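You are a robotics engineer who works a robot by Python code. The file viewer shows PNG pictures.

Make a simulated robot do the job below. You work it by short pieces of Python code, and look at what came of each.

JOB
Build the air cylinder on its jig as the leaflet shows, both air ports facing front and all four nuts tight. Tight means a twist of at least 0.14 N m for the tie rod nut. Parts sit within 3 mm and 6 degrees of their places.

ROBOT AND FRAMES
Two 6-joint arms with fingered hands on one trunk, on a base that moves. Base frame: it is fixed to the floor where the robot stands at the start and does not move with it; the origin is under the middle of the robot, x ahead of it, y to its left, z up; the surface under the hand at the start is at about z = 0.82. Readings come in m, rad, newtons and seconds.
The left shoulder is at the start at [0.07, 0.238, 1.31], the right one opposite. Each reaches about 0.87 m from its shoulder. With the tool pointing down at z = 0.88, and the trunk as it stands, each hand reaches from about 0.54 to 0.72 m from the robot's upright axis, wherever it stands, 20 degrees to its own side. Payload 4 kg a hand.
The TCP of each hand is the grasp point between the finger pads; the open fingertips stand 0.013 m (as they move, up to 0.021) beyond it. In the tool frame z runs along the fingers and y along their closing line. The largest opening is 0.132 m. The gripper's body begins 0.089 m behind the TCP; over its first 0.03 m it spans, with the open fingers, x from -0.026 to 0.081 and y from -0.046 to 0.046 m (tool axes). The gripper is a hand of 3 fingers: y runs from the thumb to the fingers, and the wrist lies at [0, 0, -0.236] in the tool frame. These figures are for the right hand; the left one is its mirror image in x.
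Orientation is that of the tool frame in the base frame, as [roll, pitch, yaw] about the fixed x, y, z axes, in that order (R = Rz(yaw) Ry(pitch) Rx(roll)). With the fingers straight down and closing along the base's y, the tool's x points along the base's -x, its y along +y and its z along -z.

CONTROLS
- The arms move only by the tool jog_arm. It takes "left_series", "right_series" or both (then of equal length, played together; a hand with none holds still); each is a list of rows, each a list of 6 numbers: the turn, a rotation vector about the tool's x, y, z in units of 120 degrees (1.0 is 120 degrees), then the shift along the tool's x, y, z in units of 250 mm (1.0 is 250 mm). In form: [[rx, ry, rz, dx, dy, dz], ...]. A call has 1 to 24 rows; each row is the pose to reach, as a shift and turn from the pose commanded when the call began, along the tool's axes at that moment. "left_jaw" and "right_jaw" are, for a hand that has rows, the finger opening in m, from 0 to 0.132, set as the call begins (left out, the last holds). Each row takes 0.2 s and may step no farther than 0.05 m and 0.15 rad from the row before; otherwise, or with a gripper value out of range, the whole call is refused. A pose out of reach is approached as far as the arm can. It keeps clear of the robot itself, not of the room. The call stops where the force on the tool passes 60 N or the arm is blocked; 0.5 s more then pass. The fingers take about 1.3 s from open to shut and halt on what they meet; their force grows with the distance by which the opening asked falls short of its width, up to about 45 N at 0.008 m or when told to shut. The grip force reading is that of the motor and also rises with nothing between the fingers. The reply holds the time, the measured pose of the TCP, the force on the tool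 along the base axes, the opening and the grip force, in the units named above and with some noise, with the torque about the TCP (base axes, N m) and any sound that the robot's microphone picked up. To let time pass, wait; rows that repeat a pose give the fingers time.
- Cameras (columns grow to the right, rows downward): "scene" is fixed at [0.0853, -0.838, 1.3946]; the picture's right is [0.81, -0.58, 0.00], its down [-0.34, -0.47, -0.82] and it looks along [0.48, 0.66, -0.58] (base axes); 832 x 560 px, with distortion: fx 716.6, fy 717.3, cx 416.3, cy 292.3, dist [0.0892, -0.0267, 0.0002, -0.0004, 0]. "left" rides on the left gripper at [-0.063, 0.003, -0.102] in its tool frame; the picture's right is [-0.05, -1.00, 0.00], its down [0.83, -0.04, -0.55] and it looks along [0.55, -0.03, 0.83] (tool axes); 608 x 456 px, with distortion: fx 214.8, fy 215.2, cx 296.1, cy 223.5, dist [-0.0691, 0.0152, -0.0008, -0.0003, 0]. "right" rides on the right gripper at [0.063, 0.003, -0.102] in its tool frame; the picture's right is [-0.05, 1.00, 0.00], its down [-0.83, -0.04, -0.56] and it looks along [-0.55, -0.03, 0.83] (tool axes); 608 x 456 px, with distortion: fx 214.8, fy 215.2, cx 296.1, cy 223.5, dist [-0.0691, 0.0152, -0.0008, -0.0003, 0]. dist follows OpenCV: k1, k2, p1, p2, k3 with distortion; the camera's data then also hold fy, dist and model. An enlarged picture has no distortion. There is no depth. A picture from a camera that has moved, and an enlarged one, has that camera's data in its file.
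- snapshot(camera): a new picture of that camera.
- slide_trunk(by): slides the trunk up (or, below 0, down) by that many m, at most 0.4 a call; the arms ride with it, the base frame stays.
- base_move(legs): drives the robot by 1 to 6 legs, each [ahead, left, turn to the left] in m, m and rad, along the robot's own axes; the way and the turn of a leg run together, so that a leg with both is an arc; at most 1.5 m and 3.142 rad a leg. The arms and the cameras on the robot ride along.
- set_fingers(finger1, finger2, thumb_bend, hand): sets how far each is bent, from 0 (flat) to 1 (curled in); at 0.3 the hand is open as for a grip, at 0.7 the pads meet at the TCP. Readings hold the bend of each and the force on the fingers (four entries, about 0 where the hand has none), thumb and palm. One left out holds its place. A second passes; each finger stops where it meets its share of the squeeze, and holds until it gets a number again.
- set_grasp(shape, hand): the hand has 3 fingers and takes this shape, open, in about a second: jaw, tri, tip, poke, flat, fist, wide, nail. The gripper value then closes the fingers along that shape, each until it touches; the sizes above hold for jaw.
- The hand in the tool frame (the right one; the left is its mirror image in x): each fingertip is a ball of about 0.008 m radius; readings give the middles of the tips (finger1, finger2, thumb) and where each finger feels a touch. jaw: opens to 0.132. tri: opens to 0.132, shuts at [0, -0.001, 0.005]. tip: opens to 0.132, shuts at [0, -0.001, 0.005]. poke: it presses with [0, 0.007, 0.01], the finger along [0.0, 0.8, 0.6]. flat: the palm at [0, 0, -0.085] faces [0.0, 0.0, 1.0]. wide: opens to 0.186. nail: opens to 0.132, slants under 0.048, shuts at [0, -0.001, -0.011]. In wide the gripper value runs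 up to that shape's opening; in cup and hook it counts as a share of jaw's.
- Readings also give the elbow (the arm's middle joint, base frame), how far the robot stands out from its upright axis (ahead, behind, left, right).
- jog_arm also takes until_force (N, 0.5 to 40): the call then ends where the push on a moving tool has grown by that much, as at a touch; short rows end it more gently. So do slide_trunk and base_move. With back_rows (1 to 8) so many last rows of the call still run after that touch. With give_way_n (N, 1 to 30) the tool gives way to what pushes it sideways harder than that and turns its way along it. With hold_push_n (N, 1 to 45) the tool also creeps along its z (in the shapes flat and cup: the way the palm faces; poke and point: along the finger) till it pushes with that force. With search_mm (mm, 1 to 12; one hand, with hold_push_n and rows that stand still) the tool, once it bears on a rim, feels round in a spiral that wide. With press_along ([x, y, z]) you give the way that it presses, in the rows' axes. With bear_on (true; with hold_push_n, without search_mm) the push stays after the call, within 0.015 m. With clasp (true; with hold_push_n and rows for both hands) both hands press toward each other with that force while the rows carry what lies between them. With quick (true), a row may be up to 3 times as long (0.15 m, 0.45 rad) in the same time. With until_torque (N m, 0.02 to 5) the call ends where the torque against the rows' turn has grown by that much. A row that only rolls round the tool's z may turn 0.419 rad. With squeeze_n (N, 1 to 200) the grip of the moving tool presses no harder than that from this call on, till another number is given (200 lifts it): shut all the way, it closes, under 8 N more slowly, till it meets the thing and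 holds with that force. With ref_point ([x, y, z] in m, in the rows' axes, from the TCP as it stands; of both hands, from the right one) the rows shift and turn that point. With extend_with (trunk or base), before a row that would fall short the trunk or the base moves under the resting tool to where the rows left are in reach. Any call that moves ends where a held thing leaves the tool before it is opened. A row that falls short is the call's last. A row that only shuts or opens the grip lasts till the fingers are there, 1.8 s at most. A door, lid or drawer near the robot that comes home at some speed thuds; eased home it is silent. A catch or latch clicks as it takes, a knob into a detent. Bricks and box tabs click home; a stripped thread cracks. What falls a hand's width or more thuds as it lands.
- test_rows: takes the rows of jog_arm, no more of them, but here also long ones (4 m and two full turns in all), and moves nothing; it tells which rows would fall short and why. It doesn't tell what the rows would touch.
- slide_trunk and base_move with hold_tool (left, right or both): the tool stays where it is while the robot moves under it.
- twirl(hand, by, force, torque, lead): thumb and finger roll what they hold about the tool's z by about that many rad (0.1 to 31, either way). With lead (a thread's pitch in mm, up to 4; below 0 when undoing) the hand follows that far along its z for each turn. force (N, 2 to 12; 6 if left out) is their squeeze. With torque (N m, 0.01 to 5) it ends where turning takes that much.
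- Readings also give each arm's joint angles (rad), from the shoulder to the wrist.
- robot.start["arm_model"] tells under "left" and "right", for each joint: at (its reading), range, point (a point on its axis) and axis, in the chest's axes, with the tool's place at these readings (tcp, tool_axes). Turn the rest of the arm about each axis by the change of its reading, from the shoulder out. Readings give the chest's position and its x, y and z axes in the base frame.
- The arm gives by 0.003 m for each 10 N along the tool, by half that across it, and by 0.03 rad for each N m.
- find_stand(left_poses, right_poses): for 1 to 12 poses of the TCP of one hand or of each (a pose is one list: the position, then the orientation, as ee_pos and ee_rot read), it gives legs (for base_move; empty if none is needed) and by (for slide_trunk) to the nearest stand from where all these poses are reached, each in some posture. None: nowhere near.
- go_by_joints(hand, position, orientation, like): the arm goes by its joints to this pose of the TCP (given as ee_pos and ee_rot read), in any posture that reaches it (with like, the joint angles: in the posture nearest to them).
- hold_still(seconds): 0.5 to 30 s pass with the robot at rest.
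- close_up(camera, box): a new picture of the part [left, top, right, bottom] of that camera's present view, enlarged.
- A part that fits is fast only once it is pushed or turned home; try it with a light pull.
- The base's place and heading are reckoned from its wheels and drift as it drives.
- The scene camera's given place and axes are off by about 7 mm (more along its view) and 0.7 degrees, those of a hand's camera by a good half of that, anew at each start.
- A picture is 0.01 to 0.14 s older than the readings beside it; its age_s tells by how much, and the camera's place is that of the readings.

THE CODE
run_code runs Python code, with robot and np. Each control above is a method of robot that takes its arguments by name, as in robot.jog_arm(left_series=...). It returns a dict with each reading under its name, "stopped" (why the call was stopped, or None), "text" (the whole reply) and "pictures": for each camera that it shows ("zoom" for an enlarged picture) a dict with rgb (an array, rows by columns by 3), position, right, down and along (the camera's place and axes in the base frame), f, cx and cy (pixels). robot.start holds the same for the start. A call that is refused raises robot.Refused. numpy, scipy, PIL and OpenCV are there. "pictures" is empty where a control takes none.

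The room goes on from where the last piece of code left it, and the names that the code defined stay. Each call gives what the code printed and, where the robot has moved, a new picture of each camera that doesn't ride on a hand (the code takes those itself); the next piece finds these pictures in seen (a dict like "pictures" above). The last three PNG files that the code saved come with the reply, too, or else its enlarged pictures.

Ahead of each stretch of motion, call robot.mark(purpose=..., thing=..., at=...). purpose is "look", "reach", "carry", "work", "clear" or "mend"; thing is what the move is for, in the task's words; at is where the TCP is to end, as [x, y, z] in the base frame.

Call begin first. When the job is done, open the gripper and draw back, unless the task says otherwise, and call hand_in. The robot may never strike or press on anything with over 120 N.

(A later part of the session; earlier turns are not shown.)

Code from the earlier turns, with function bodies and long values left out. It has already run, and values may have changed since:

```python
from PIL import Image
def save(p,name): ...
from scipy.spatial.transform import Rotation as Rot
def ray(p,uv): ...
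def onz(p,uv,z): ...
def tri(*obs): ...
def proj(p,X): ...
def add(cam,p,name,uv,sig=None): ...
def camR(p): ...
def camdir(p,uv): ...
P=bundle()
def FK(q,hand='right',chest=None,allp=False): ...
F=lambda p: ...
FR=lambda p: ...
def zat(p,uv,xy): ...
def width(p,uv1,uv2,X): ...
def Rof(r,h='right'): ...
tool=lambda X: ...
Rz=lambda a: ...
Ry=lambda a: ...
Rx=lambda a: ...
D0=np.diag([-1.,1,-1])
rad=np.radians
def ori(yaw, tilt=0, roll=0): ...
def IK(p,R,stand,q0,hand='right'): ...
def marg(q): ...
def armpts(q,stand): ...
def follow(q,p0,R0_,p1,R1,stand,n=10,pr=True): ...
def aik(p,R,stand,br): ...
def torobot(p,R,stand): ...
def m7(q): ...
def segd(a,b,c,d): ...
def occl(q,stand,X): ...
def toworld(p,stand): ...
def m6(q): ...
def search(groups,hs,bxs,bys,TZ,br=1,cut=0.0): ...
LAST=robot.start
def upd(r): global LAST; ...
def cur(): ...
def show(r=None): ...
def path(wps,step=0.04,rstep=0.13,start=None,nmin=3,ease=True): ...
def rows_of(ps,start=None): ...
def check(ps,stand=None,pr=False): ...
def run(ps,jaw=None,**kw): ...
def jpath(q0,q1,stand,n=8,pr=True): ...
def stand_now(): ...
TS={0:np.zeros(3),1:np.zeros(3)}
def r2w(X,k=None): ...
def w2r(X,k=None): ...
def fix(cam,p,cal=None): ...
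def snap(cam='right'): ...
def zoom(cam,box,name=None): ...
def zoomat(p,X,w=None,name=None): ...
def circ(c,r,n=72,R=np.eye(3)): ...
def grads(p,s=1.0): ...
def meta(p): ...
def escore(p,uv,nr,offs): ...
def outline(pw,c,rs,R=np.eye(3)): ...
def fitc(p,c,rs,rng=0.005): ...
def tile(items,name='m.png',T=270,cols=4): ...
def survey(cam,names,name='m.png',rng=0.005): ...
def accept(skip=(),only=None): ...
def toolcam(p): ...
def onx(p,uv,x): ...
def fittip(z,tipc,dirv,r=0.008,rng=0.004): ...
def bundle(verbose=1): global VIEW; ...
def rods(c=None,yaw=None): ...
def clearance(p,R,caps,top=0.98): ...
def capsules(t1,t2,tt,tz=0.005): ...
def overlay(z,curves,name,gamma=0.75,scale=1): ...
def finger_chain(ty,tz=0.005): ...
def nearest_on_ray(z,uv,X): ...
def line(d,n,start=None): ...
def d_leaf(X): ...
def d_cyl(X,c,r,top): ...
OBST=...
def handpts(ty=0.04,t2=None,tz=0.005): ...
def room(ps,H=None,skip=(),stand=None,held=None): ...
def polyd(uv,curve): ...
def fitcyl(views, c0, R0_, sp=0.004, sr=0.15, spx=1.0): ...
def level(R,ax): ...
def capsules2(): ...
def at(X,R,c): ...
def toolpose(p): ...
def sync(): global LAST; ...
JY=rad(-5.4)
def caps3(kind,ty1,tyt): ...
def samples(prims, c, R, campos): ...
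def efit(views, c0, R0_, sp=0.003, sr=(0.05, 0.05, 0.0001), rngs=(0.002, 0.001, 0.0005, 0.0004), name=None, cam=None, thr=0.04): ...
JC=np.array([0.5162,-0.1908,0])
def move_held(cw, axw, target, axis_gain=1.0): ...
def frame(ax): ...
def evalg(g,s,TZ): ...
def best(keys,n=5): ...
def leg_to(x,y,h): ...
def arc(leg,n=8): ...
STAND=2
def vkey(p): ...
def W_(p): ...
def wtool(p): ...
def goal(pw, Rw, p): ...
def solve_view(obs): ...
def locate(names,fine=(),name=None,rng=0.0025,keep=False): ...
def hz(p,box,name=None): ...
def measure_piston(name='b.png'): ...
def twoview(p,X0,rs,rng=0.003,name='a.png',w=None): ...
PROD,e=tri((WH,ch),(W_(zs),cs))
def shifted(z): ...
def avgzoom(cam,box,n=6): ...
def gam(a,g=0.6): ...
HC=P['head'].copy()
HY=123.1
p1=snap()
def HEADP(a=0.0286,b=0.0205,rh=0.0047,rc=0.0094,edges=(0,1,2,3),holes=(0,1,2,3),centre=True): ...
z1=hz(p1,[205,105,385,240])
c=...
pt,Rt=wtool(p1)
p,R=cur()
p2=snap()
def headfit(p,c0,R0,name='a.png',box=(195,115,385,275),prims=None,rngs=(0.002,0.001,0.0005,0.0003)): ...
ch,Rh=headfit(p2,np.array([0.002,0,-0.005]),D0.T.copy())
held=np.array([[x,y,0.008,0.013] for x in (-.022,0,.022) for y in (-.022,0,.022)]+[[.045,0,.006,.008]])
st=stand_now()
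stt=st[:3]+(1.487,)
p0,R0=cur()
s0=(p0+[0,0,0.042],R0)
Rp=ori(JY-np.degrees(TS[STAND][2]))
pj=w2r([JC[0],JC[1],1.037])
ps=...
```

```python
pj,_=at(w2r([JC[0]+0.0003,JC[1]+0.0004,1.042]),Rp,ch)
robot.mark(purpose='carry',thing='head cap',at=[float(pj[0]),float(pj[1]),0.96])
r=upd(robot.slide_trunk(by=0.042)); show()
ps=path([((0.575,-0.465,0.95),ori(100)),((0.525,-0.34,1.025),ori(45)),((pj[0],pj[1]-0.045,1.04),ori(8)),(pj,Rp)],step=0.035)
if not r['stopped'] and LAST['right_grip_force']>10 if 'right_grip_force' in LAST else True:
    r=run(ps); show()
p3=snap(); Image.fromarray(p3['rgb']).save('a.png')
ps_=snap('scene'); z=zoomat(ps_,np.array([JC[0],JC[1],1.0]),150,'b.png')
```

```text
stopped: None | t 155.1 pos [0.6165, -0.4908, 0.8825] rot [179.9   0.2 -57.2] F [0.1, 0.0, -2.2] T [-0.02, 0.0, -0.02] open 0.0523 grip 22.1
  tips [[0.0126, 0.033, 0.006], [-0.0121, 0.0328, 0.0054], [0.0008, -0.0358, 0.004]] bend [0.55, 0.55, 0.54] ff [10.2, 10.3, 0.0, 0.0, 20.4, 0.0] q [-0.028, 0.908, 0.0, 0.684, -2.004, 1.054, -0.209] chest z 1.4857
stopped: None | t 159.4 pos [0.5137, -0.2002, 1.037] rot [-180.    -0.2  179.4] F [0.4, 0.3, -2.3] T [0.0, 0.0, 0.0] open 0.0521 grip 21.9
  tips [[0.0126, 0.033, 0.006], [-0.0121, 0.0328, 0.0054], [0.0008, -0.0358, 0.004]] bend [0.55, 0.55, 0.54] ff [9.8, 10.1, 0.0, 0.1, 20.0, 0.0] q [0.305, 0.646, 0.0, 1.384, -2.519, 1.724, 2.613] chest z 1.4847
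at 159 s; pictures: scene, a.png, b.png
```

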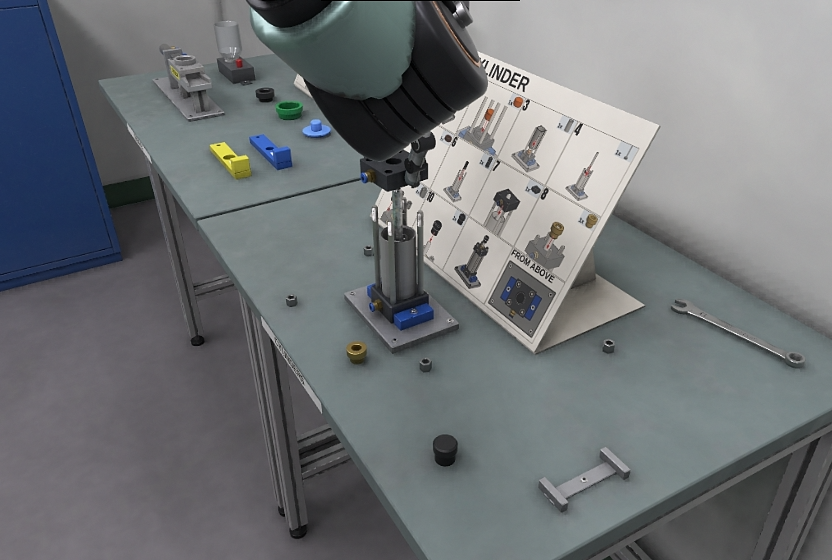

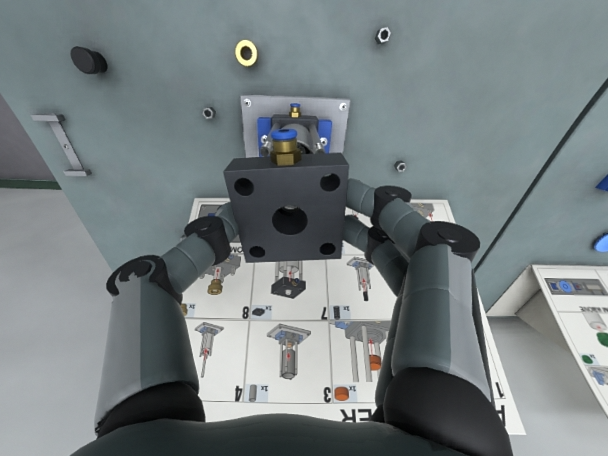

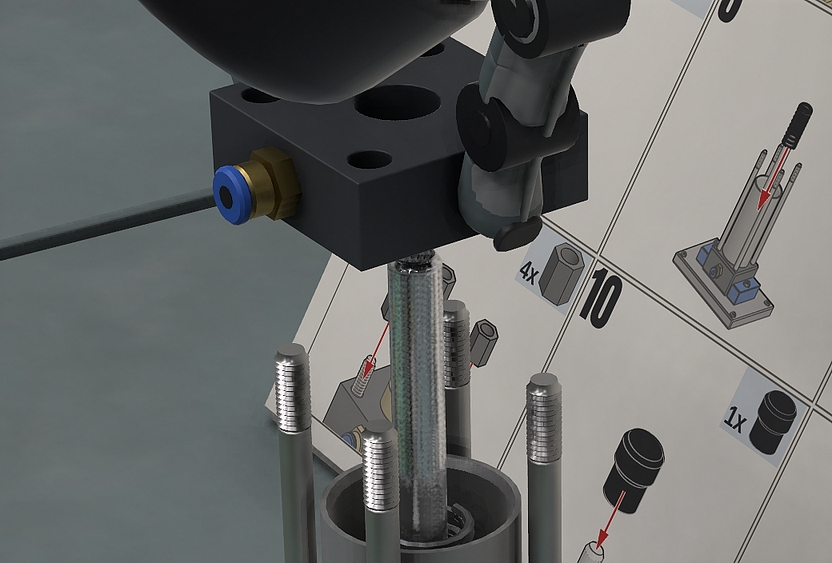

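```python
p3=locate(['screw_fr','screw_fl','bush','nutA','nutD','nutB','screw_blue','knob'],name='c.png')
ch,Rh=headfit(p3,ch,Rh,name=None); print(ch,np.degrees(Rot.from_matrix(Rh@D0).as_rotvec()))
pt,Rt=wtool(p3); cw=pt+Rt@ch; Rw=Rt@Rh; print('hand only',cw,Rot.from_matrix(Rw).as_euler('xyz',degrees=True))
z1=hz(p3,(195,115,385,275)); zS=zoomat(ps_,cw-[0,0,0.01],110)
A=0.0286; Hh=0.0205
sp_=[('circ',0.0047,0,'all',(-0.0205,-0.0205)),('circ',0.0094,0,'near'),('seg',(-A,A,0),(-A,A,-Hh)),('seg',(-A,-A,0),(-A,-A,-Hh)),('seg',(A,-A,0),(A,-A,-Hh)),('seg',(-A,A,0),(-A,-A,0)),('seg',(-A,-A,0),(-0.005,-A,0)),('seg',(-A,-0.008,-Hh),(-A,-A,-Hh)),('seg',(-A,-A,-Hh),(-0.002,-A,-Hh))]
c2,R2=efit([(zS,sp_)],cw,Rw,sp=0.002,sr=(0.003,0.003,0.01),rngs=(0.002,0.001,0.0005),name='a.png',thr=0.01); print('scene',c2,Rot.from_matrix(R2).as_euler('xyz',degrees=True))
c3,R3=efit([(zS,sp_),(z1,HEADP())],cw,Rw,sp=0.002,sr=(0.01,0.01,0.01),rngs=(0.002,0.001,0.0005),name='b.png',thr=0.01); print('both',c3,Rot.from_matrix(R3).as_euler('xyz',degrees=True))
print(PROD,np.mean([P[k] for k in ('FL','FR','BL','BR')],0))
```

```text
view [ 1.1 -0.5  1.   0.6 -1.2 -0.6] {'screw_fr': 0.7, 'screw_fl': 0.5, 'bush': 0.3, 'nutA': 0.4, 'nutD': 0.6, 'nutB': 0.6, 'screw_blue': 1.4, 'knob': 0.6}
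efit n 227 inl 0.92 d mm [ 0.19 -0.25  0.06] rot deg [-0.06 -0.31  0.  ]
[ 0.0022 -0.0013 -0.0059] [ 0.4055 -0.1241  0.1148]
hand only [ 0.5138 -0.1892  1.0432] [-0.4668  0.1009 -0.2582]
efit n 120 inl 0.87 d mm [-4.38 -6.88  2.97] rot deg [ 0.04 -0.5  -0.22]
scene [ 0.5094 -0.1961  1.0462] [-0.4244 -0.4021 -0.4713]
efit n 353 inl 0.72 d mm [ 0.37 -0.07 -0.68] rot deg [-0.08 -0.73 -0.04]
both [ 0.5142 -0.1893  1.0425] [-0.5467 -0.6264 -0.2934]
[ 0.517  -0.1897  1.0066] [ 0.5164 -0.1903  0.98  ]
at 159 s; pictures: c.png, a.png, b.png
```

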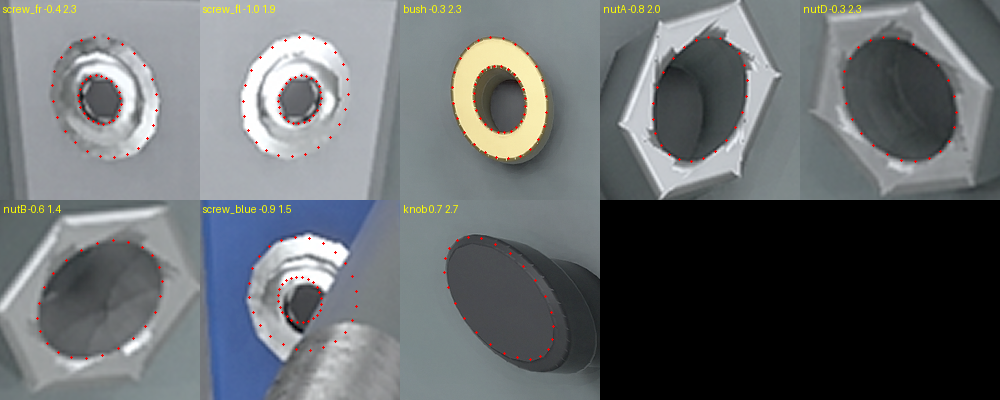

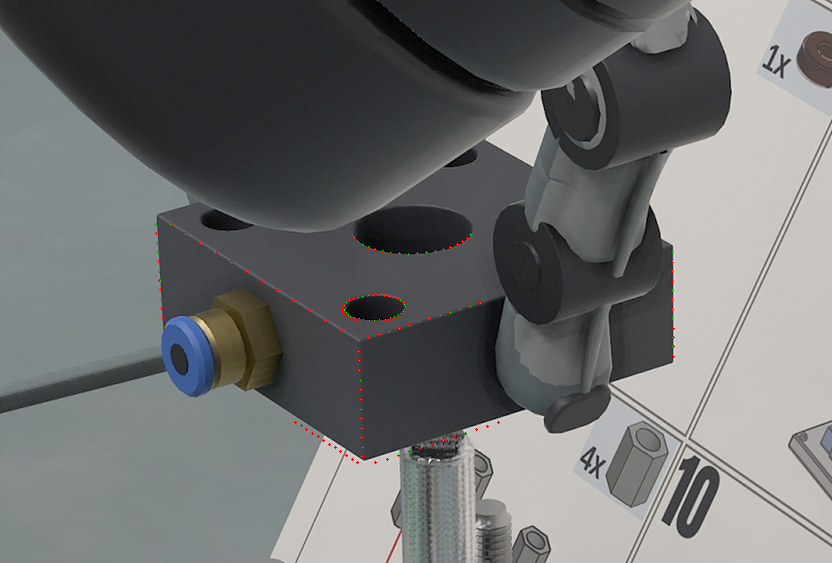

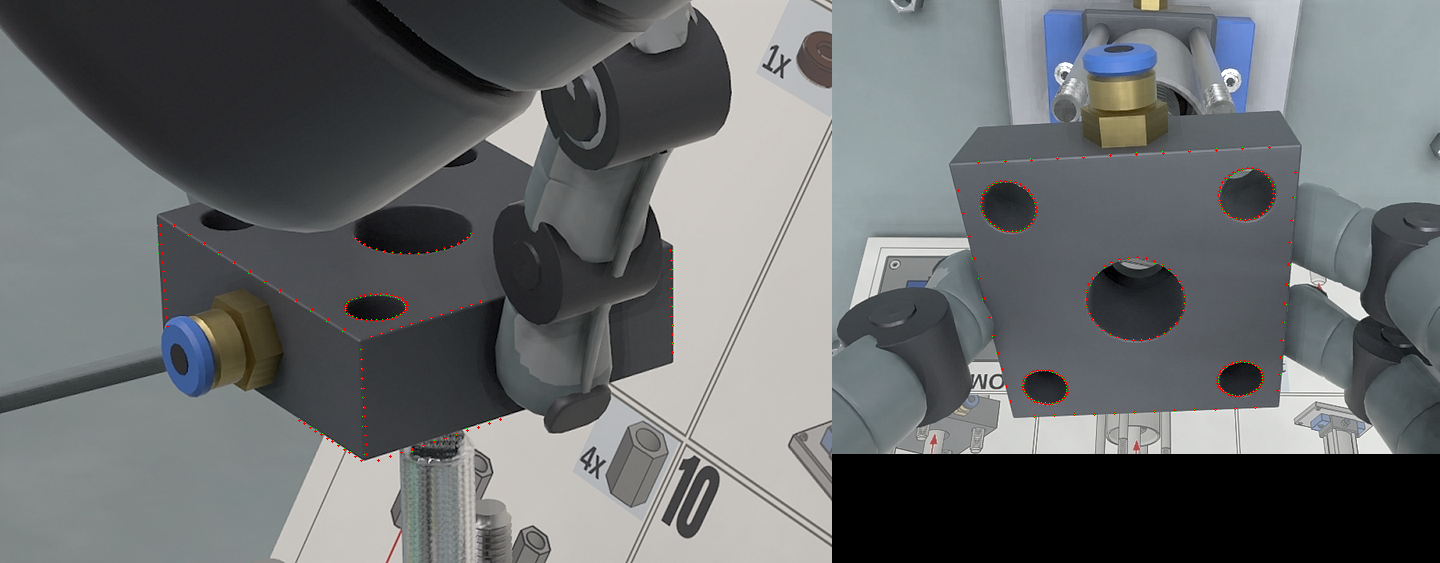

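```python
print(JY)
JYd=-5.4
def move_pose(cw,Rw,tw,Rt_,gain=1.0):
    pc,Rc=cur(); Z=Rz(-TS[STAND][2]); dR=Rot.from_rotvec(gain*Rot.from_matrix(Z@Rt_@Rw.T@Z.T).as_rotvec()).as_matrix()
    pt,Rt=wtool(PL); off=Z@(pt-cw)     # tool relative to the held point, as seen
    return (pc-off+Z@(np.array(tw)-cw)+dR@off,dR@Rc)
PL=p3
cw=(cw+c3)/2; Rw=Rot.from_euler('xyz',[-0.45,-0.2,-0.28],degrees=True).as_matrix()
g=move_pose(cw,Rw,[0.5166,-0.1901,1.0345],Rz(rad(JYd))); print(g[0],cur()[0],check([g]))
r=run(path([g],step=0.006,rstep=0.04),until_force=4); show()
def headworld(name='b.png',lm=('screw_fr','screw_fl','bush','nutA','nutD','nutB'),scene=True):
    global PL,ch,Rh
    PL=locate(list(lm)); ch,Rh=headfit(PL,ch,Rh,name=None); print(ch,np.degrees(Rot.from_matrix(Rh@D0).as_rotvec()))
    pt,Rt=wtool(PL); cw=pt+Rt@ch; Rw=Rt@Rh; print('hand only',cw,Rot.from_matrix(Rw).as_euler('xyz',degrees=True))
    z1=hz(PL,(195,115,385,275)); zS=zoomat(ps_,cw-[0,0,0.02],125)
    A=0.0286; Hh=0.02
    sp_=[('circ',0.0047,0,'all',(-0.0205,-0.0205)),('circ',0.0094,0,'near'),('seg',(-A,A,0),(-A,A,-Hh)),('seg',(-A,-A,0),(-A,-A,-Hh)),('seg',(A,-A,0),(A,-A,-Hh)),('seg',(-A,A,0),(-A,-A,0)),('seg',(-A,-A,0),(-0.005,-A,0)),('seg',(-A,-0.008,-Hh),(-A,-A,-Hh)),('seg',(-A,-A,-Hh),(-0.002,-A,-Hh))]
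    c2,R2=efit([(zS,sp_)],cw,Rw,sp=0.0001,sr=(0.003,0.003,0.01),rngs=(0.002,0.001,0.0005),name=name,thr=0.01); print('scene',c2,Rot.from_matrix(R2).as_euler('xyz',degrees=True))
    return cw,Rw,c2,R2
cw,Rw,c2,R2=headworld()
```

```text
-0.0942477796076938
[ 0.5164 -0.2012  1.0286] [ 0.5137 -0.2002  1.037 ] [0.31]
stopped: None | t 161.1 pos [0.517, -0.2014, 1.029] rot [179.7  -0.1 174.1] F [-0.2, -0.5, -1.9] T [-0.01, 0.01, 0.02] open 0.0521 grip 22.0
  tips [[0.0126, 0.033, 0.006], [-0.0121, 0.0328, 0.0054], [0.0008, -0.0358, 0.004]] bend [0.55, 0.55, 0.54] ff [9.8, 10.0, 0.0, 0.1, 20.1, 0.1] q [0.3, 0.646, 0.0, 1.358, -2.519, 1.691, 2.69] chest z 1.4847
view [-0.1 -0.3 -0.5 -0.5  0.  -2.7] {'screw_fr': 1.4, 'screw_fl': 2.3, 'bush': 8.5, 'nutA': 1.9, 'nutD': 1.8, 'nutB': 2.9}
efit n 228 inl 0.91 d mm [-0.01 -0.    0.01] rot deg [-0.   -0.01 -0.01]
[ 0.0022 -0.0013 -0.0059] [ 0.4088 -0.1363  0.12  ]
hand only [ 0.5196 -0.1907  1.0346] [-0.1497 -0.0677 -5.5784]
efit n 123 inl 0.85 d mm [-1.69  0.   -1.08] rot deg [0.98 0.03 0.11]
scene [ 0.5179 -0.1907  1.0335] [ 0.8316 -0.0368 -5.4637]
at 161 s; pictures: scene, b.png
```

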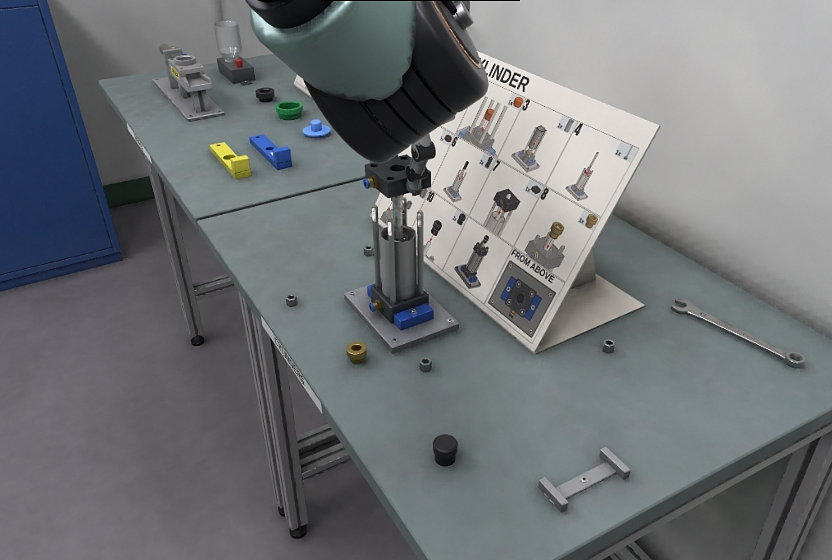

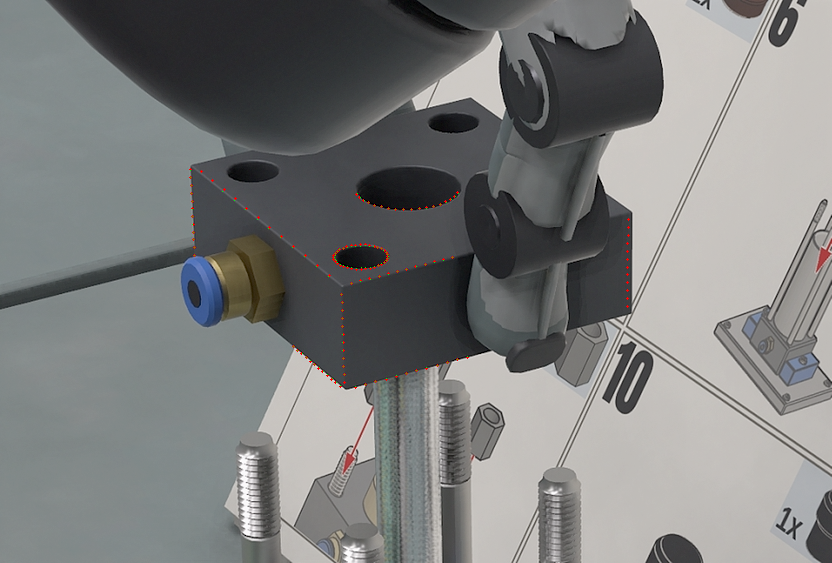

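```python
def headworld(name='b.png',lm=('screw_fr','screw_fl','bush','nutA','nutD','nutB'),holes=(1,2,3)):
    global PL,ch,Rh
    PL=locate(list(lm),rng=0.006); ch,Rh=headfit(PL,ch,Rh,name=None)
    pt,Rt=wtool(PL); cw=pt+Rt@ch; Rw=Rt@Rh; print('hand only',cw,Rot.from_matrix(Rw).as_euler('xyz',degrees=True))
    zS=zoomat(ps_,cw-[0,0,0.02],125)
    A=0.0286; Hh=0.02; b=0.0205
    sp_=[('circ',0.0047,0,'all',xy) for xy in ((-b,-b),(-b,b),(b,b))]+[('circ',0.0094,0,'all'),('seg',(-A,A,0),(-A,A,-Hh)),('seg',(-A,-A,0),(-A,-A,-Hh)),('seg',(A,-A,0),(A,-A,-Hh)),('seg',(-A,A,0),(-A,-A,0)),('seg',(-A,-A,0),(-0.005,-A,0)),('seg',(-A,-0.008,-Hh),(-A,-A,-Hh)),('seg',(-A,-A,-Hh),(-0.002,-A,-Hh))]
    c2,R2=efit([(zS,sp_)],cw,Rw,sp=0.0001,sr=(0.001,0.001,0.01),rngs=(0.002,0.001,0.0005),name=name,thr=0.01); print('scene',c2,Rot.from_matrix(R2).as_euler('xyz',degrees=True))
    return cw,Rw,c2,R2
cw,Rw,c2,R2=headworld()
cw,Rw,c2,R2=headworld()
```

```text
view [ 0.8 -0.4 -0.4 -0.8 -1.9 -3.2] {'screw_fr': 0.3, 'screw_fl': 0.6, 'bush': 0.6, 'nutA': 0.5, 'nutD': 0.3, 'nutB': 0.1}
efit n 227 inl 0.92 d mm [ 0.01 -0.   -0.01] rot deg [0.01 0.01 0.01]
hand only [ 0.5176 -0.1906  1.0339] [-0.1414 -0.0129 -5.5757]
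efit n 218 inl 0.74 d mm [ 0.01 -0.73 -0.42] rot deg [-0.   -0.   -0.14]
scene [ 0.5176 -0.1914  1.0335] [-0.1444 -0.0132 -5.7147]
view [ 0.8 -0.4 -0.4 -0.8 -1.9 -3.2] {'screw_fr': 0.3, 'screw_fl': 0.6, 'bush': 0.6, 'nutA': 0.5, 'nutD': 0.3, 'nutB': 0.1}
efit n 227 inl 0.92 d mm [-0.  0.  0.] rot deg [0.01 0.01 0.  ]
hand only [ 0.5176 -0.1906  1.0339] [-0.1278 -0.0046 -5.5739]
efit n 218 inl 0.75 d mm [ 0.01 -0.74 -0.41] rot deg [-0.   -0.   -0.12]
scene [ 0.5177 -0.1914  1.0335] [-0.1303 -0.0058 -5.6966]
at 161 s; pictures: b.png
```

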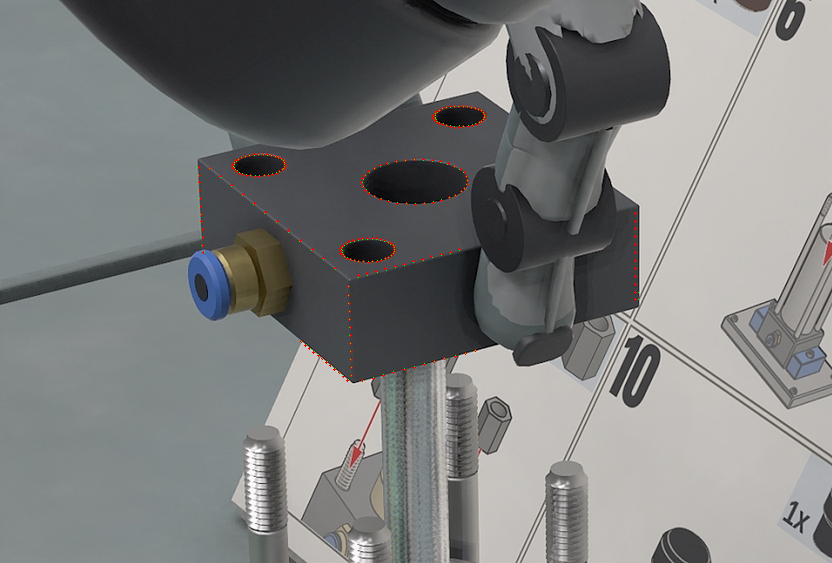

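```python
p,R=cur(); d=np.array([-0.0011,0.0007,0]); R1=Rz(rad(0.2))@R
ps=[(p+d+[0,0,-0.001],R1)]+[(p+d+[0,0,-z],R1) for z in (0.004,0.008,0.012,0.017,0.022,0.027,0.0305)]
r=run(ps,until_force=4); show()
cw,Rw,c2,R2=headworld()
Image.fromarray(PL['rgb']).save('a.png')
```

```text
stopped: None | t 163.8 pos [0.5169, -0.2018, 0.9965] rot [179.6  -0.3 174.6] F [-0.7, 0.4, -2.0] T [0.01, -0.02, -0.03] open 0.0521 grip 22.0
  tips [[0.0126, 0.033, 0.006], [-0.0121, 0.0328, 0.0054], [0.0008, -0.0358, 0.004]] bend [0.55, 0.55, 0.54] ff [9.9, 10.1, 0.0, 0.0, 20.0, 0.1] q [0.297, 0.606, 0.0, 1.283, -2.559, 1.621, 2.646] chest z 1.4847
view [ 0.8  0.   1.   0.5 -1.1 -0.8] {'screw_fr': 0.5, 'screw_fl': 0.8, 'bush': 0.2, 'nutA': 0.1, 'nutD': 0.4, 'nutB': 0.4}
efit n 224 inl 0.95 d mm [ 0.06  0.04 -0.09] rot deg [-0.08  0.02  0.  ]
hand only [ 0.5161 -0.1905  1.0029] [-0.1399  0.1193 -4.994 ]
efit n 221 inl 0.79 d mm [-0.01 -0.01 -0.06] rot deg [ 0.   -0.01 -0.16]
scene [ 0.5161 -0.1905  1.0029] [-0.1374  0.1135 -5.156 ]
at 164 s; pictures: scene, b.png, a.png
```

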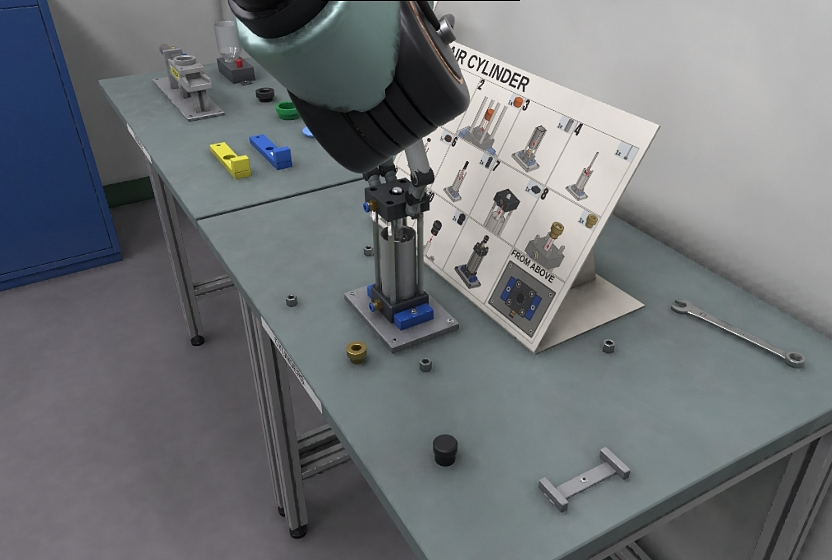

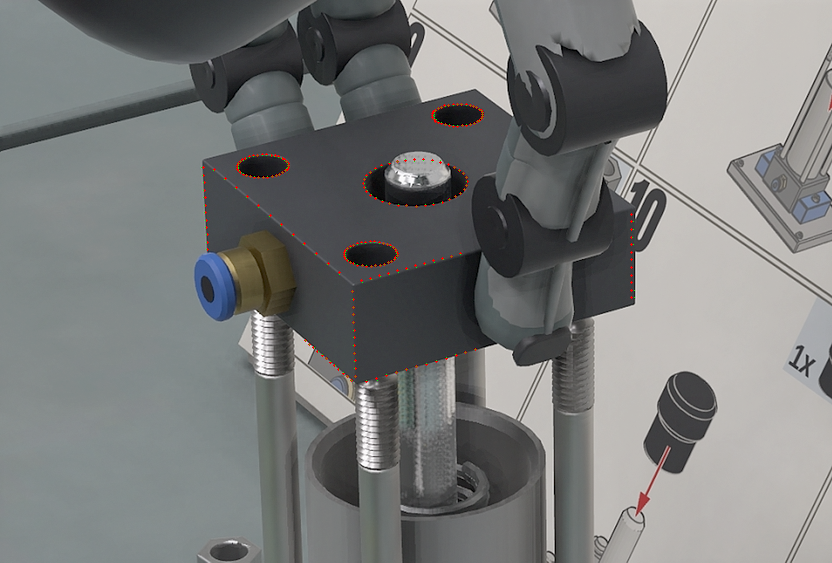

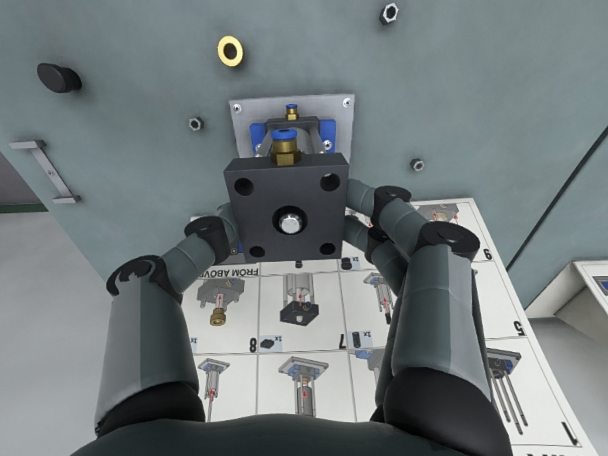

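```python
p,R=cur(); d=np.array([0.0002,0.0002,0]); R1=Rz(rad(-0.3))@R
ps=[(p+d+[0,0,-z],R1) for z in (0.002,0.005,0.009,0.014,0.019,0.024,0.029,0.032,0.0345,0.0365,0.038,0.0395,0.041,0.0425,0.044)]
r=run(ps,until_force=7); show()
cw,Rw,c2,R2=headworld()
Image.fromarray(PL['rgb']).save('a.png')
```

```text
stopped: stopped in row 15 (right hand): the force on the tool changed by as much as was asked; the commanded pose now lies on the row's line, as far along as the tool got | t 167.4 pos [0.5152, -0.2008, 0.9596] rot [179.6  -0.3 174.1] F [0.7, -0.4, 1.3] T [0.02, -0.01, 0.01] open 0.0521 grip 21.6
  tips [[0.0126, 0.033, 0.006], [-0.0121, 0.0328, 0.0054], [0.0008, -0.0358, 0.004]] bend [0.55, 0.55, 0.54] ff [10.5, 11.1, 0.0, 0.0, 21.2, 0.1] q [0.314, 0.555, 0.0, 1.157, -2.609, 1.524, 2.604] chest z 1.4864
view [ 0.7  0.1  0.5  0.6 -1.  -0.6] {'screw_fr': 0.5, 'screw_fl': 0.9, 'bush': 0.3, 'nutD': 0.2, 'nutB': 0.2}
efit n 212 inl 0.77 d mm [ 0.11 -0.11 -0.64] rot deg [-0.3   0.36 -0.1 ]
hand only [ 0.5163 -0.19    0.9656] [-0.3814  0.5577 -5.6234]
efit n 205 inl 0.75 d mm [-0.02  0.01 -0.94] rot deg [ 0.43 -0.41  0.19]
scene [ 0.5162 -0.19    0.9647] [ 0.0518  0.1494 -5.435 ]
at 167 s; pictures: scene, b.png, a.png
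```

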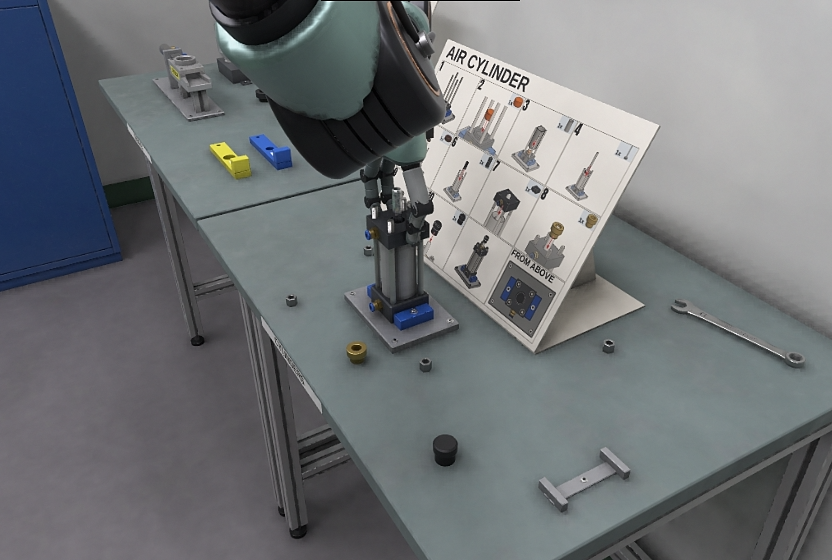

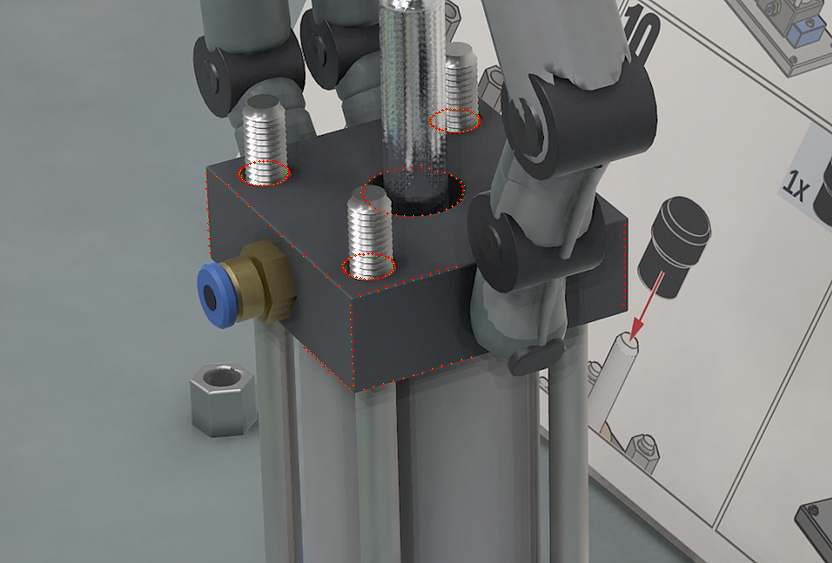

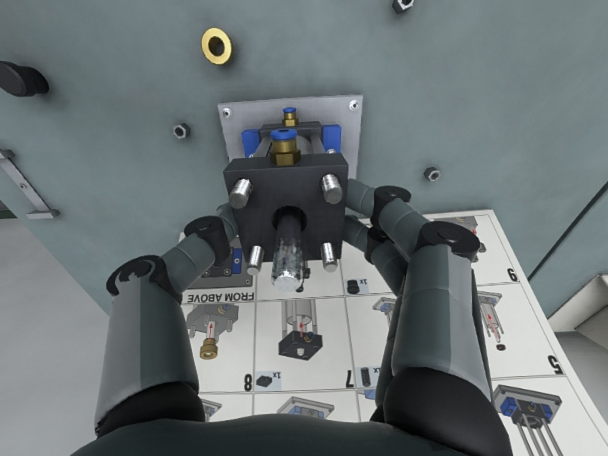

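```python
ps_=snap('scene')
ims=[zoomat(ps_,P['bush']-[0,0,.01],60),zoomat(ps_,P['knob']-[0,0,.01],60),zoomat(ps_,P['nutD']-[0,0,.006],40),zoom('scene',[515,205,605,275])]
M=Image.new('RGB',(1240,840))
for i,z in enumerate(ims): M.paste(Image.fromarray(gam(z['rgb'],0.75)).resize((620,420)),((i%2)*620,(i//2)*420))
M.save('a.png')
zb=ims[0]; zk=ims[1]
for z,X in zip(ims[:3],(P['bush'],P['knob'],P['nutD'])):
    w_=W_(z); print(z['f']/np.dot(X-w_['position'],w_['along'])/1000*620/832, (proj(w_,X-[0,0,0.001])-proj(w_,X))*620/832)
z=zoom('scene',[490,255,565,340],'b.png')
z=zoom('scene',[415,205,505,300],'c.png')
```

```text
8.369221679696388 [[0.4667 6.5369]]
9.979114963031972 [[-0.1401  7.0562]]
9.617703392664454 [[0.0116 7.4104]]
at 167 s; pictures: a.png, b.png, c.png
```

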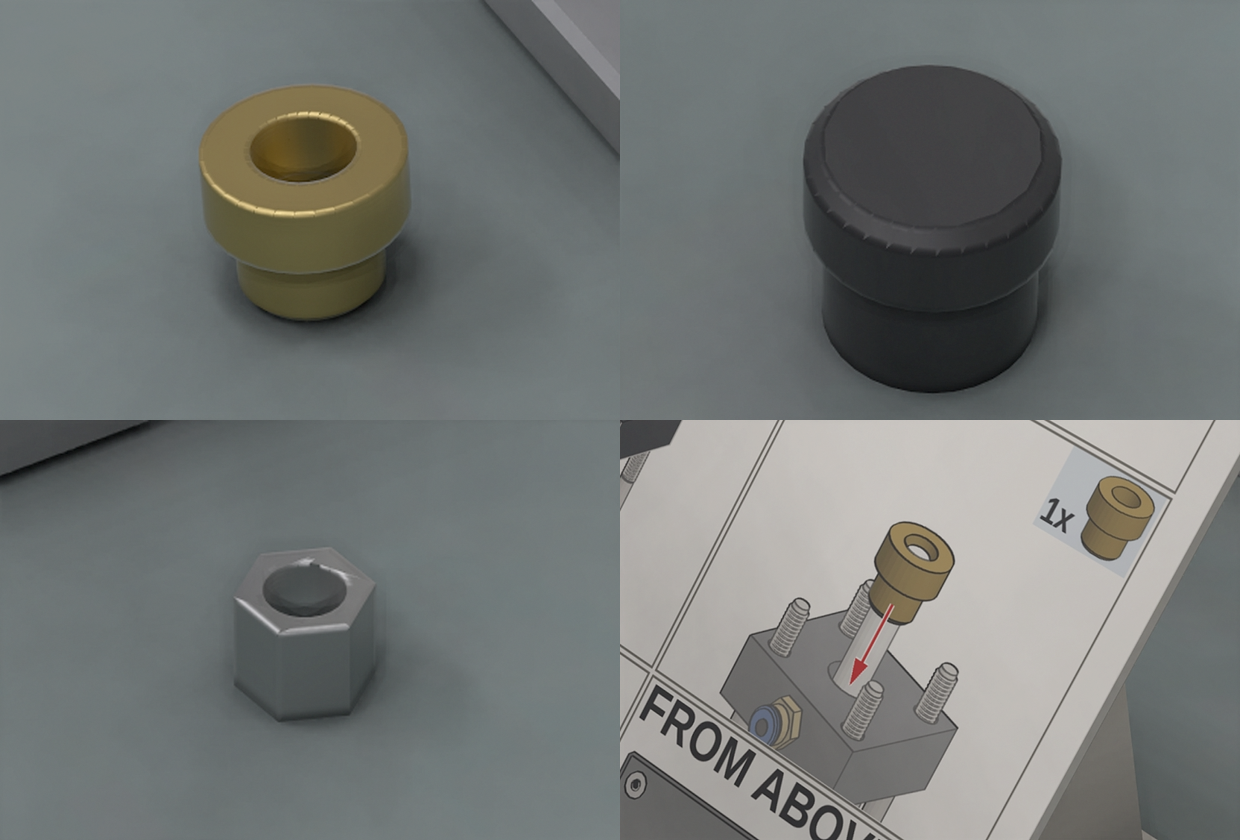

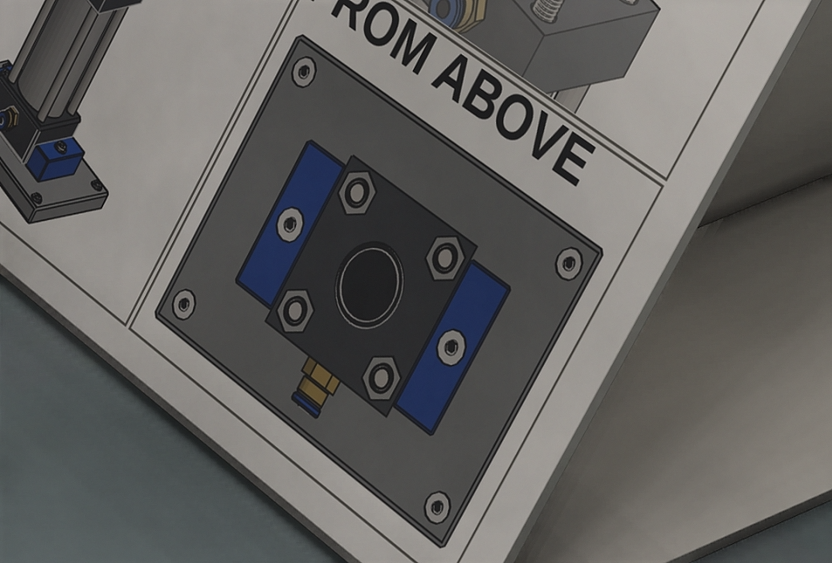

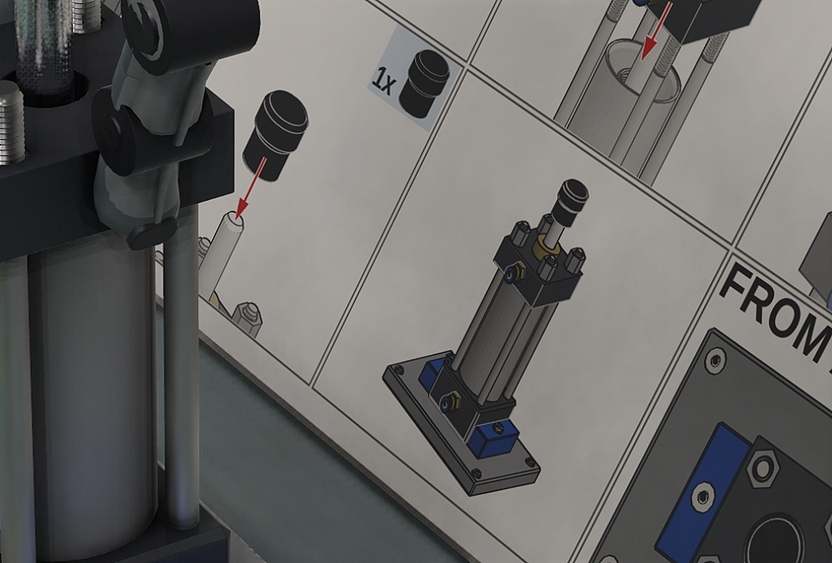

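```python
JC3=np.array([0.5164,-0.1903,0.]); RJ=Rz(rad(JYd))
def j2w(x,y,z): return JC3+RJ@np.array([x,y,z],float)
def dbox(X,lo,hi):
    c=(np.array(lo)+hi)/2; h=(np.array(hi)-lo)/2; q=np.abs(X-c)-h; return np.linalg.norm(np.maximum(q,0),axis=1)+np.minimum(q.max(1),0)
def dcyl(X,x,y,r,z0,z1):
    q=np.stack([np.hypot(X[:,0]-x,X[:,1]-y)-r,np.abs(X[:,2]-(z0+z1)/2)-(z1-z0)/2],1); return np.linalg.norm(np.maximum(q,0),axis=1)+np.minimum(q.max(1),0)
TIE={'FL':(-.0205,.0205),'FR':(-.0205,-.0205),'BL':(.0205,.0205),'BR':(.0205,-.0205)}
JSTATE={'bush':False,'nuts':{}}
def jigd(Xw):
    X=(Xw-JC3)@RJ; d={'cap':dbox(X,(-.0286,-.0286,.83),(.0286,.0286,.965)),'port':dbox(X,(-.05,-.008,.947),(-.028,.008,.963)),'port0':dbox(X,(-.05,-.008,.83),(-.028,.008,.853)),'plate':dbox(X,(-.05,-.072,.82),(.05,.072,.834)),'blue':dbox(X,(-.024,-.047,.82),(.024,.047,.851)),'rod':dcyl(X,0,0,.006,.9,1.0066)}
    for k,(x,y) in TIE.items(): d[k]=dcyl(X,x,y,.004,.9,.98)
    if JSTATE['bush']: d['flange']=dcyl(X,0,0,.0125,.96,.975)
    for k,top in JSTATE['nuts'].items(): d['n'+k]=dcyl(X,*TIE[k],.0075,top-.012,top)
    return d
def handdense(ty=0.04,t2=None,tz=0.005):
    S=[]
    for a,b,r in capsules(ty,t2 or ty,ty,tz):
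        for s in np.linspace(0,1,9): S.append(np.r_[a+(b-a)*s,r])
    H=handpts(ty,t2,tz); return np.vstack([S,H[-11:],[[-.045,0,z,.018] for z in (-.15,-.17)]])
def jroom(ps,H,lim=0.02,skip=()):
    out={}
    for i,(p,R) in enumerate(ps):
        X=r2w(H[:,:3]@R.T+p)
        for k,v in jigd(X).items():
            v=(v-H[:,3]).min()
            if k not in skip and v<out.get(k,(lim,))[0]: out[k]=(round(float(v),4),i)
    return out
for k in ('head','jig','jigbase','prod'): OBST.pop(k,None)
p0,R0=cur(); Rb=ori(5)
pb=w2r([P['bush'][0],P['bush'][1],0.8365])+[0,0,0.005]
ps=path([(w2r(j2w(-0.03,0,0.975)),R0),(w2r(j2w(-0.075,-0.012,0.972)),ori(-2)),(w2r(j2w(-0.094,-0.048,0.92)),ori(3)),(pb+[0,0,0.03],Rb)],step=0.03)
print(len(ps),check(ps),check([(pb,Rb)]),jroom(ps,handdense(0.0455)),room(ps,handpts(0.0455)),jroom([(pb,Rb)],handdense(0.0455),0.04))
```

```text
9 [0.25, 0.25, 0.23, 0.22, 0.21, 0.2, 0.19, 0.17, 0.16] [0.13] {'cap': (0.0075, 0), 'FL': (0.0125, 1), 'FR': (0.0142, 0), 'BL': (0.0193, 0)} {'bush': (0.031, 8), 'table': (0.037, 8)} {'cap': (0.0201, 0), 'port': (0.0263, 0), 'port0': (0.0308, 0), 'plate': (0.0309, 0), 'FR': (0.0187, 0)}
at 167 s; pictures: none, as the robot has not moved
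```

```python
robot.mark(purpose='clear',thing='head cap',at=[float(x) for x in ps[3][0]])
p0,R0=cur()
r=run([(p0,R0)],jaw=0.076); show()
robot.mark(purpose='reach',thing='brass bushing',at=[float(x) for x in pb])
ps=path([(w2r(j2w(-0.03,0,0.975)),R0),(w2r(j2w(-0.075,-0.012,0.972)),ori(-2)),(w2r(j2w(-0.094,-0.048,0.92)),ori(3)),(pb+[0,0,0.028],Rb)],step=0.03)
if LAST['right_gripper_opening']>0.07 if 'right_gripper_opening' in LAST else True:
    r=run(ps); show()
p1=snap(); Image.fromarray(p1['rgb']).save('a.png')
print([k for k in LAST.keys()])
```

```text
stopped: None | t 168.6 pos [0.5152, -0.2015, 0.9574] rot [179.7  -0.4 174.1] F [0.2, 0.4, 0.0] T [0.0, 0.01, -0.01] open 0.075 grip 0.0
  tips [[0.0122, 0.0459, 0.0046], [-0.0124, 0.0463, 0.0048], [0.0004, -0.0468, 0.0039]] bend [0.47, 0.47, 0.47] ff [0.1, 0.0, 0.0, 0.1, 0.0, 0.0] q [0.312, 0.555, 0.0, 1.161, -2.609, 1.525, 2.606] chest z 1.4865
stopped: None | t 170.8 pos [0.4164, -0.2489, 0.8709] rot [ 179.7    0.  -175.2] F [0.6, -0.3, 0.3] T [0.03, 0.02, -0.03] open 0.0755 grip 0.1
  tips [[0.0122, 0.0459, 0.0046], [-0.0124, 0.0463, 0.0048], [0.0004, -0.0468, 0.0039]] bend [0.47, 0.47, 0.47] ff [0.0, 0.0, 0.0, 0.0, 0.1, 0.1] q [0.002, 0.44, 0.0, 1.354, -2.691, 1.372, 2.536] chest z 1.4865
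['stopped', 'text', 'clock', 'left_ee_pos', 'left_ee_rot', 'left_force', 'left_ft_torque', 'left_opening', 'left_grasp_force', 'left_shape', 'left_bend', 'left_finger forces', 'left_fingertips', 'left_joint angles', 'left_elbow', 'right_ee_pos', 'right_ee_rot', 'right_force', 'right_ft_torque', 'right_opening', 'right_grasp_force', 'right_shape', 'right_bend', 'right_finger forces', 'right_fingertips', 'right_joint angles', 'right_elbow', "right joints allow a turn about the tool's z of", 'trunk travel left (down, up)', 'robot x, y, heading', 'stands out', 'chest position', 'chest axes', 'pictures']
at 171 s; pictures: scene, a.png
```

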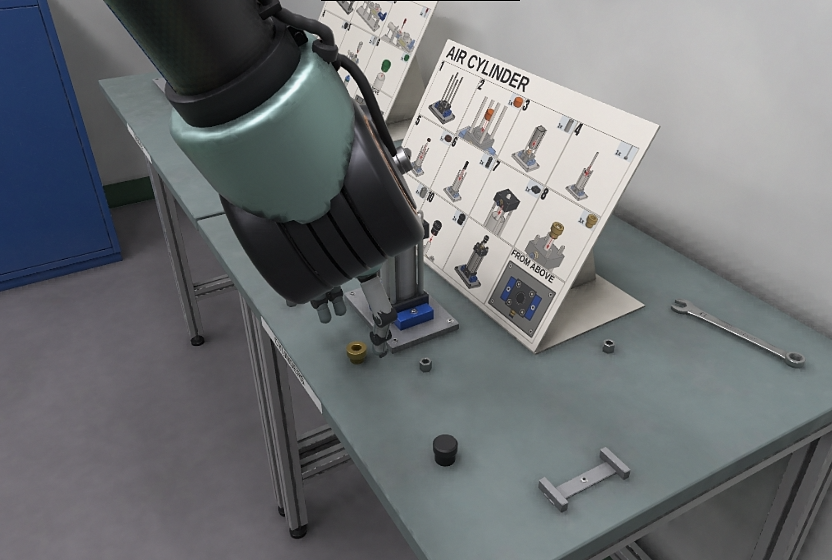

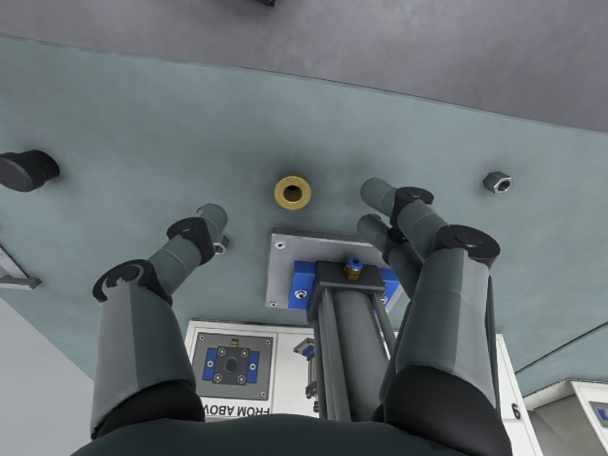

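```python
BUSHP=[('circ',0.0121,0,'all'),('circ',0.0066,0,'all')]
z1=hz(p1,[243,155,343,230]); pt,Rt=wtool(p1)
c,R=efit([(z1,BUSHP)],P['bush'],np.eye(3),sp=(0.003,0.003,0.0003),sr=1e-4,rngs=(0.003,0.0015,0.0007,0.0004),name='a.png',thr=0.02)
cb=Rt.T@(c-pt); print(cb,c,pt)
```

```text
efit n 56 inl 0.64 d mm [ 0.66 -1.26  3.28] rot deg [ 0. -0. -0.]
[ 0.0015 -0.0004  0.0274] [ 0.42   -0.2391  0.8431] [ 0.4214 -0.2387  0.8705]
at 171 s; pictures: a.png
```

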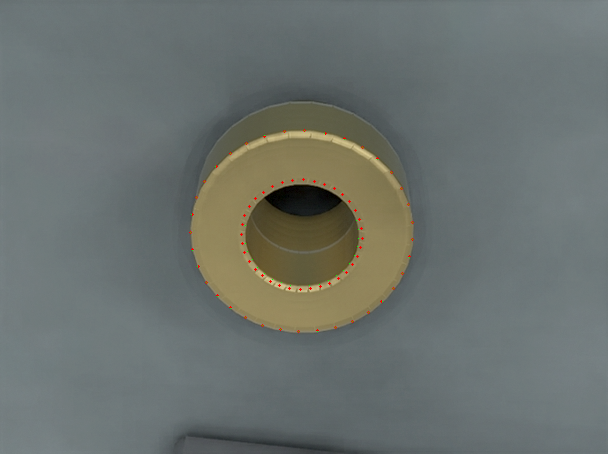

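```python
p1=locate(['screw_fr','screw_br','bush','nutA','screw_blue'],rng=0.004,name='a.png')
pt,Rt=wtool(p1); cb=Rt.T@(P['bush']-pt); print(cb,pt)
```

```text
view [ 0.1  0.5  0.3  1.2 -2.  -1.2] {'screw_fr': 0.1, 'screw_br': 0.8, 'bush': 1.1, 'nutA': 0.4, 'screw_blue': 0.5}
[-0.0002 -0.0005  0.0307] [ 0.4191 -0.2375  0.8705]
at 171 s; pictures: a.png
```

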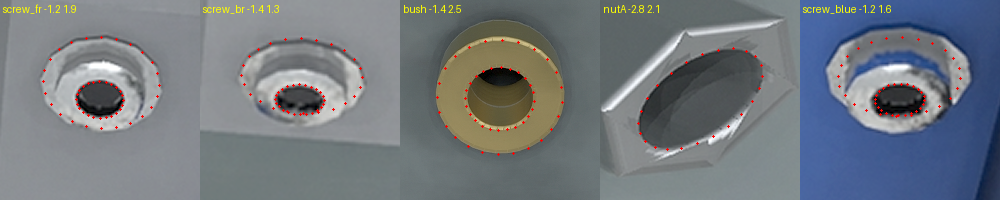

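```python
p,R=cur(); g=p+R@np.array([0,-0.0018,0.0297])
r=run(path([(g,R)],step=0.012),jaw=0.042); show()
p,R=cur()
r=run([(p,R)],jaw=0.005,squeeze_n=12); show()
p2=snap(); z=hz(p2,[230,170,350,260],'a.png')
ps_=snap('scene'); z=zoomat(ps_,P['bush'],110,'b.png')
```

```text
stopped: None | t 172.2 pos [0.4152, -0.2499, 0.8414] rot [ 179.7    0.  -175.2] F [-0.4, -0.3, -0.3] T [0.0, -0.01, 0.02] open 0.0407 grip 0.1
  tips [[0.0117, 0.028, 0.0054], [-0.0121, 0.0277, 0.0048], [0.0, -0.0288, 0.0046]] bend [0.58, 0.58, 0.58] ff [0.0, 0.0, 0.0, 0.0, 0.0, 0.0] q [0.033, 0.401, 0.0, 1.229, -2.719, 1.283, 2.492] chest z 1.4865
stopped: None | t 173.3 pos [0.4152, -0.2501, 0.8413] rot [ 179.7    0.  -175.2] F [-0.4, 0.6, 0.0] T [-0.02, 0.0, 0.04] open 0.0205 grip 10.9
  tips [[0.0116, 0.017, 0.0041], [-0.0118, 0.0179, 0.0049], [0.0008, -0.0164, 0.0034]] bend [0.65, 0.64, 0.65] ff [3.6, 4.5, 0.1, 0.1, 7.9, 0.1] q [0.031, 0.403, 0.0, 1.23, -2.719, 1.283, 2.492] chest z 1.4865
at 173 s; pictures: scene, a.png, b.png
```

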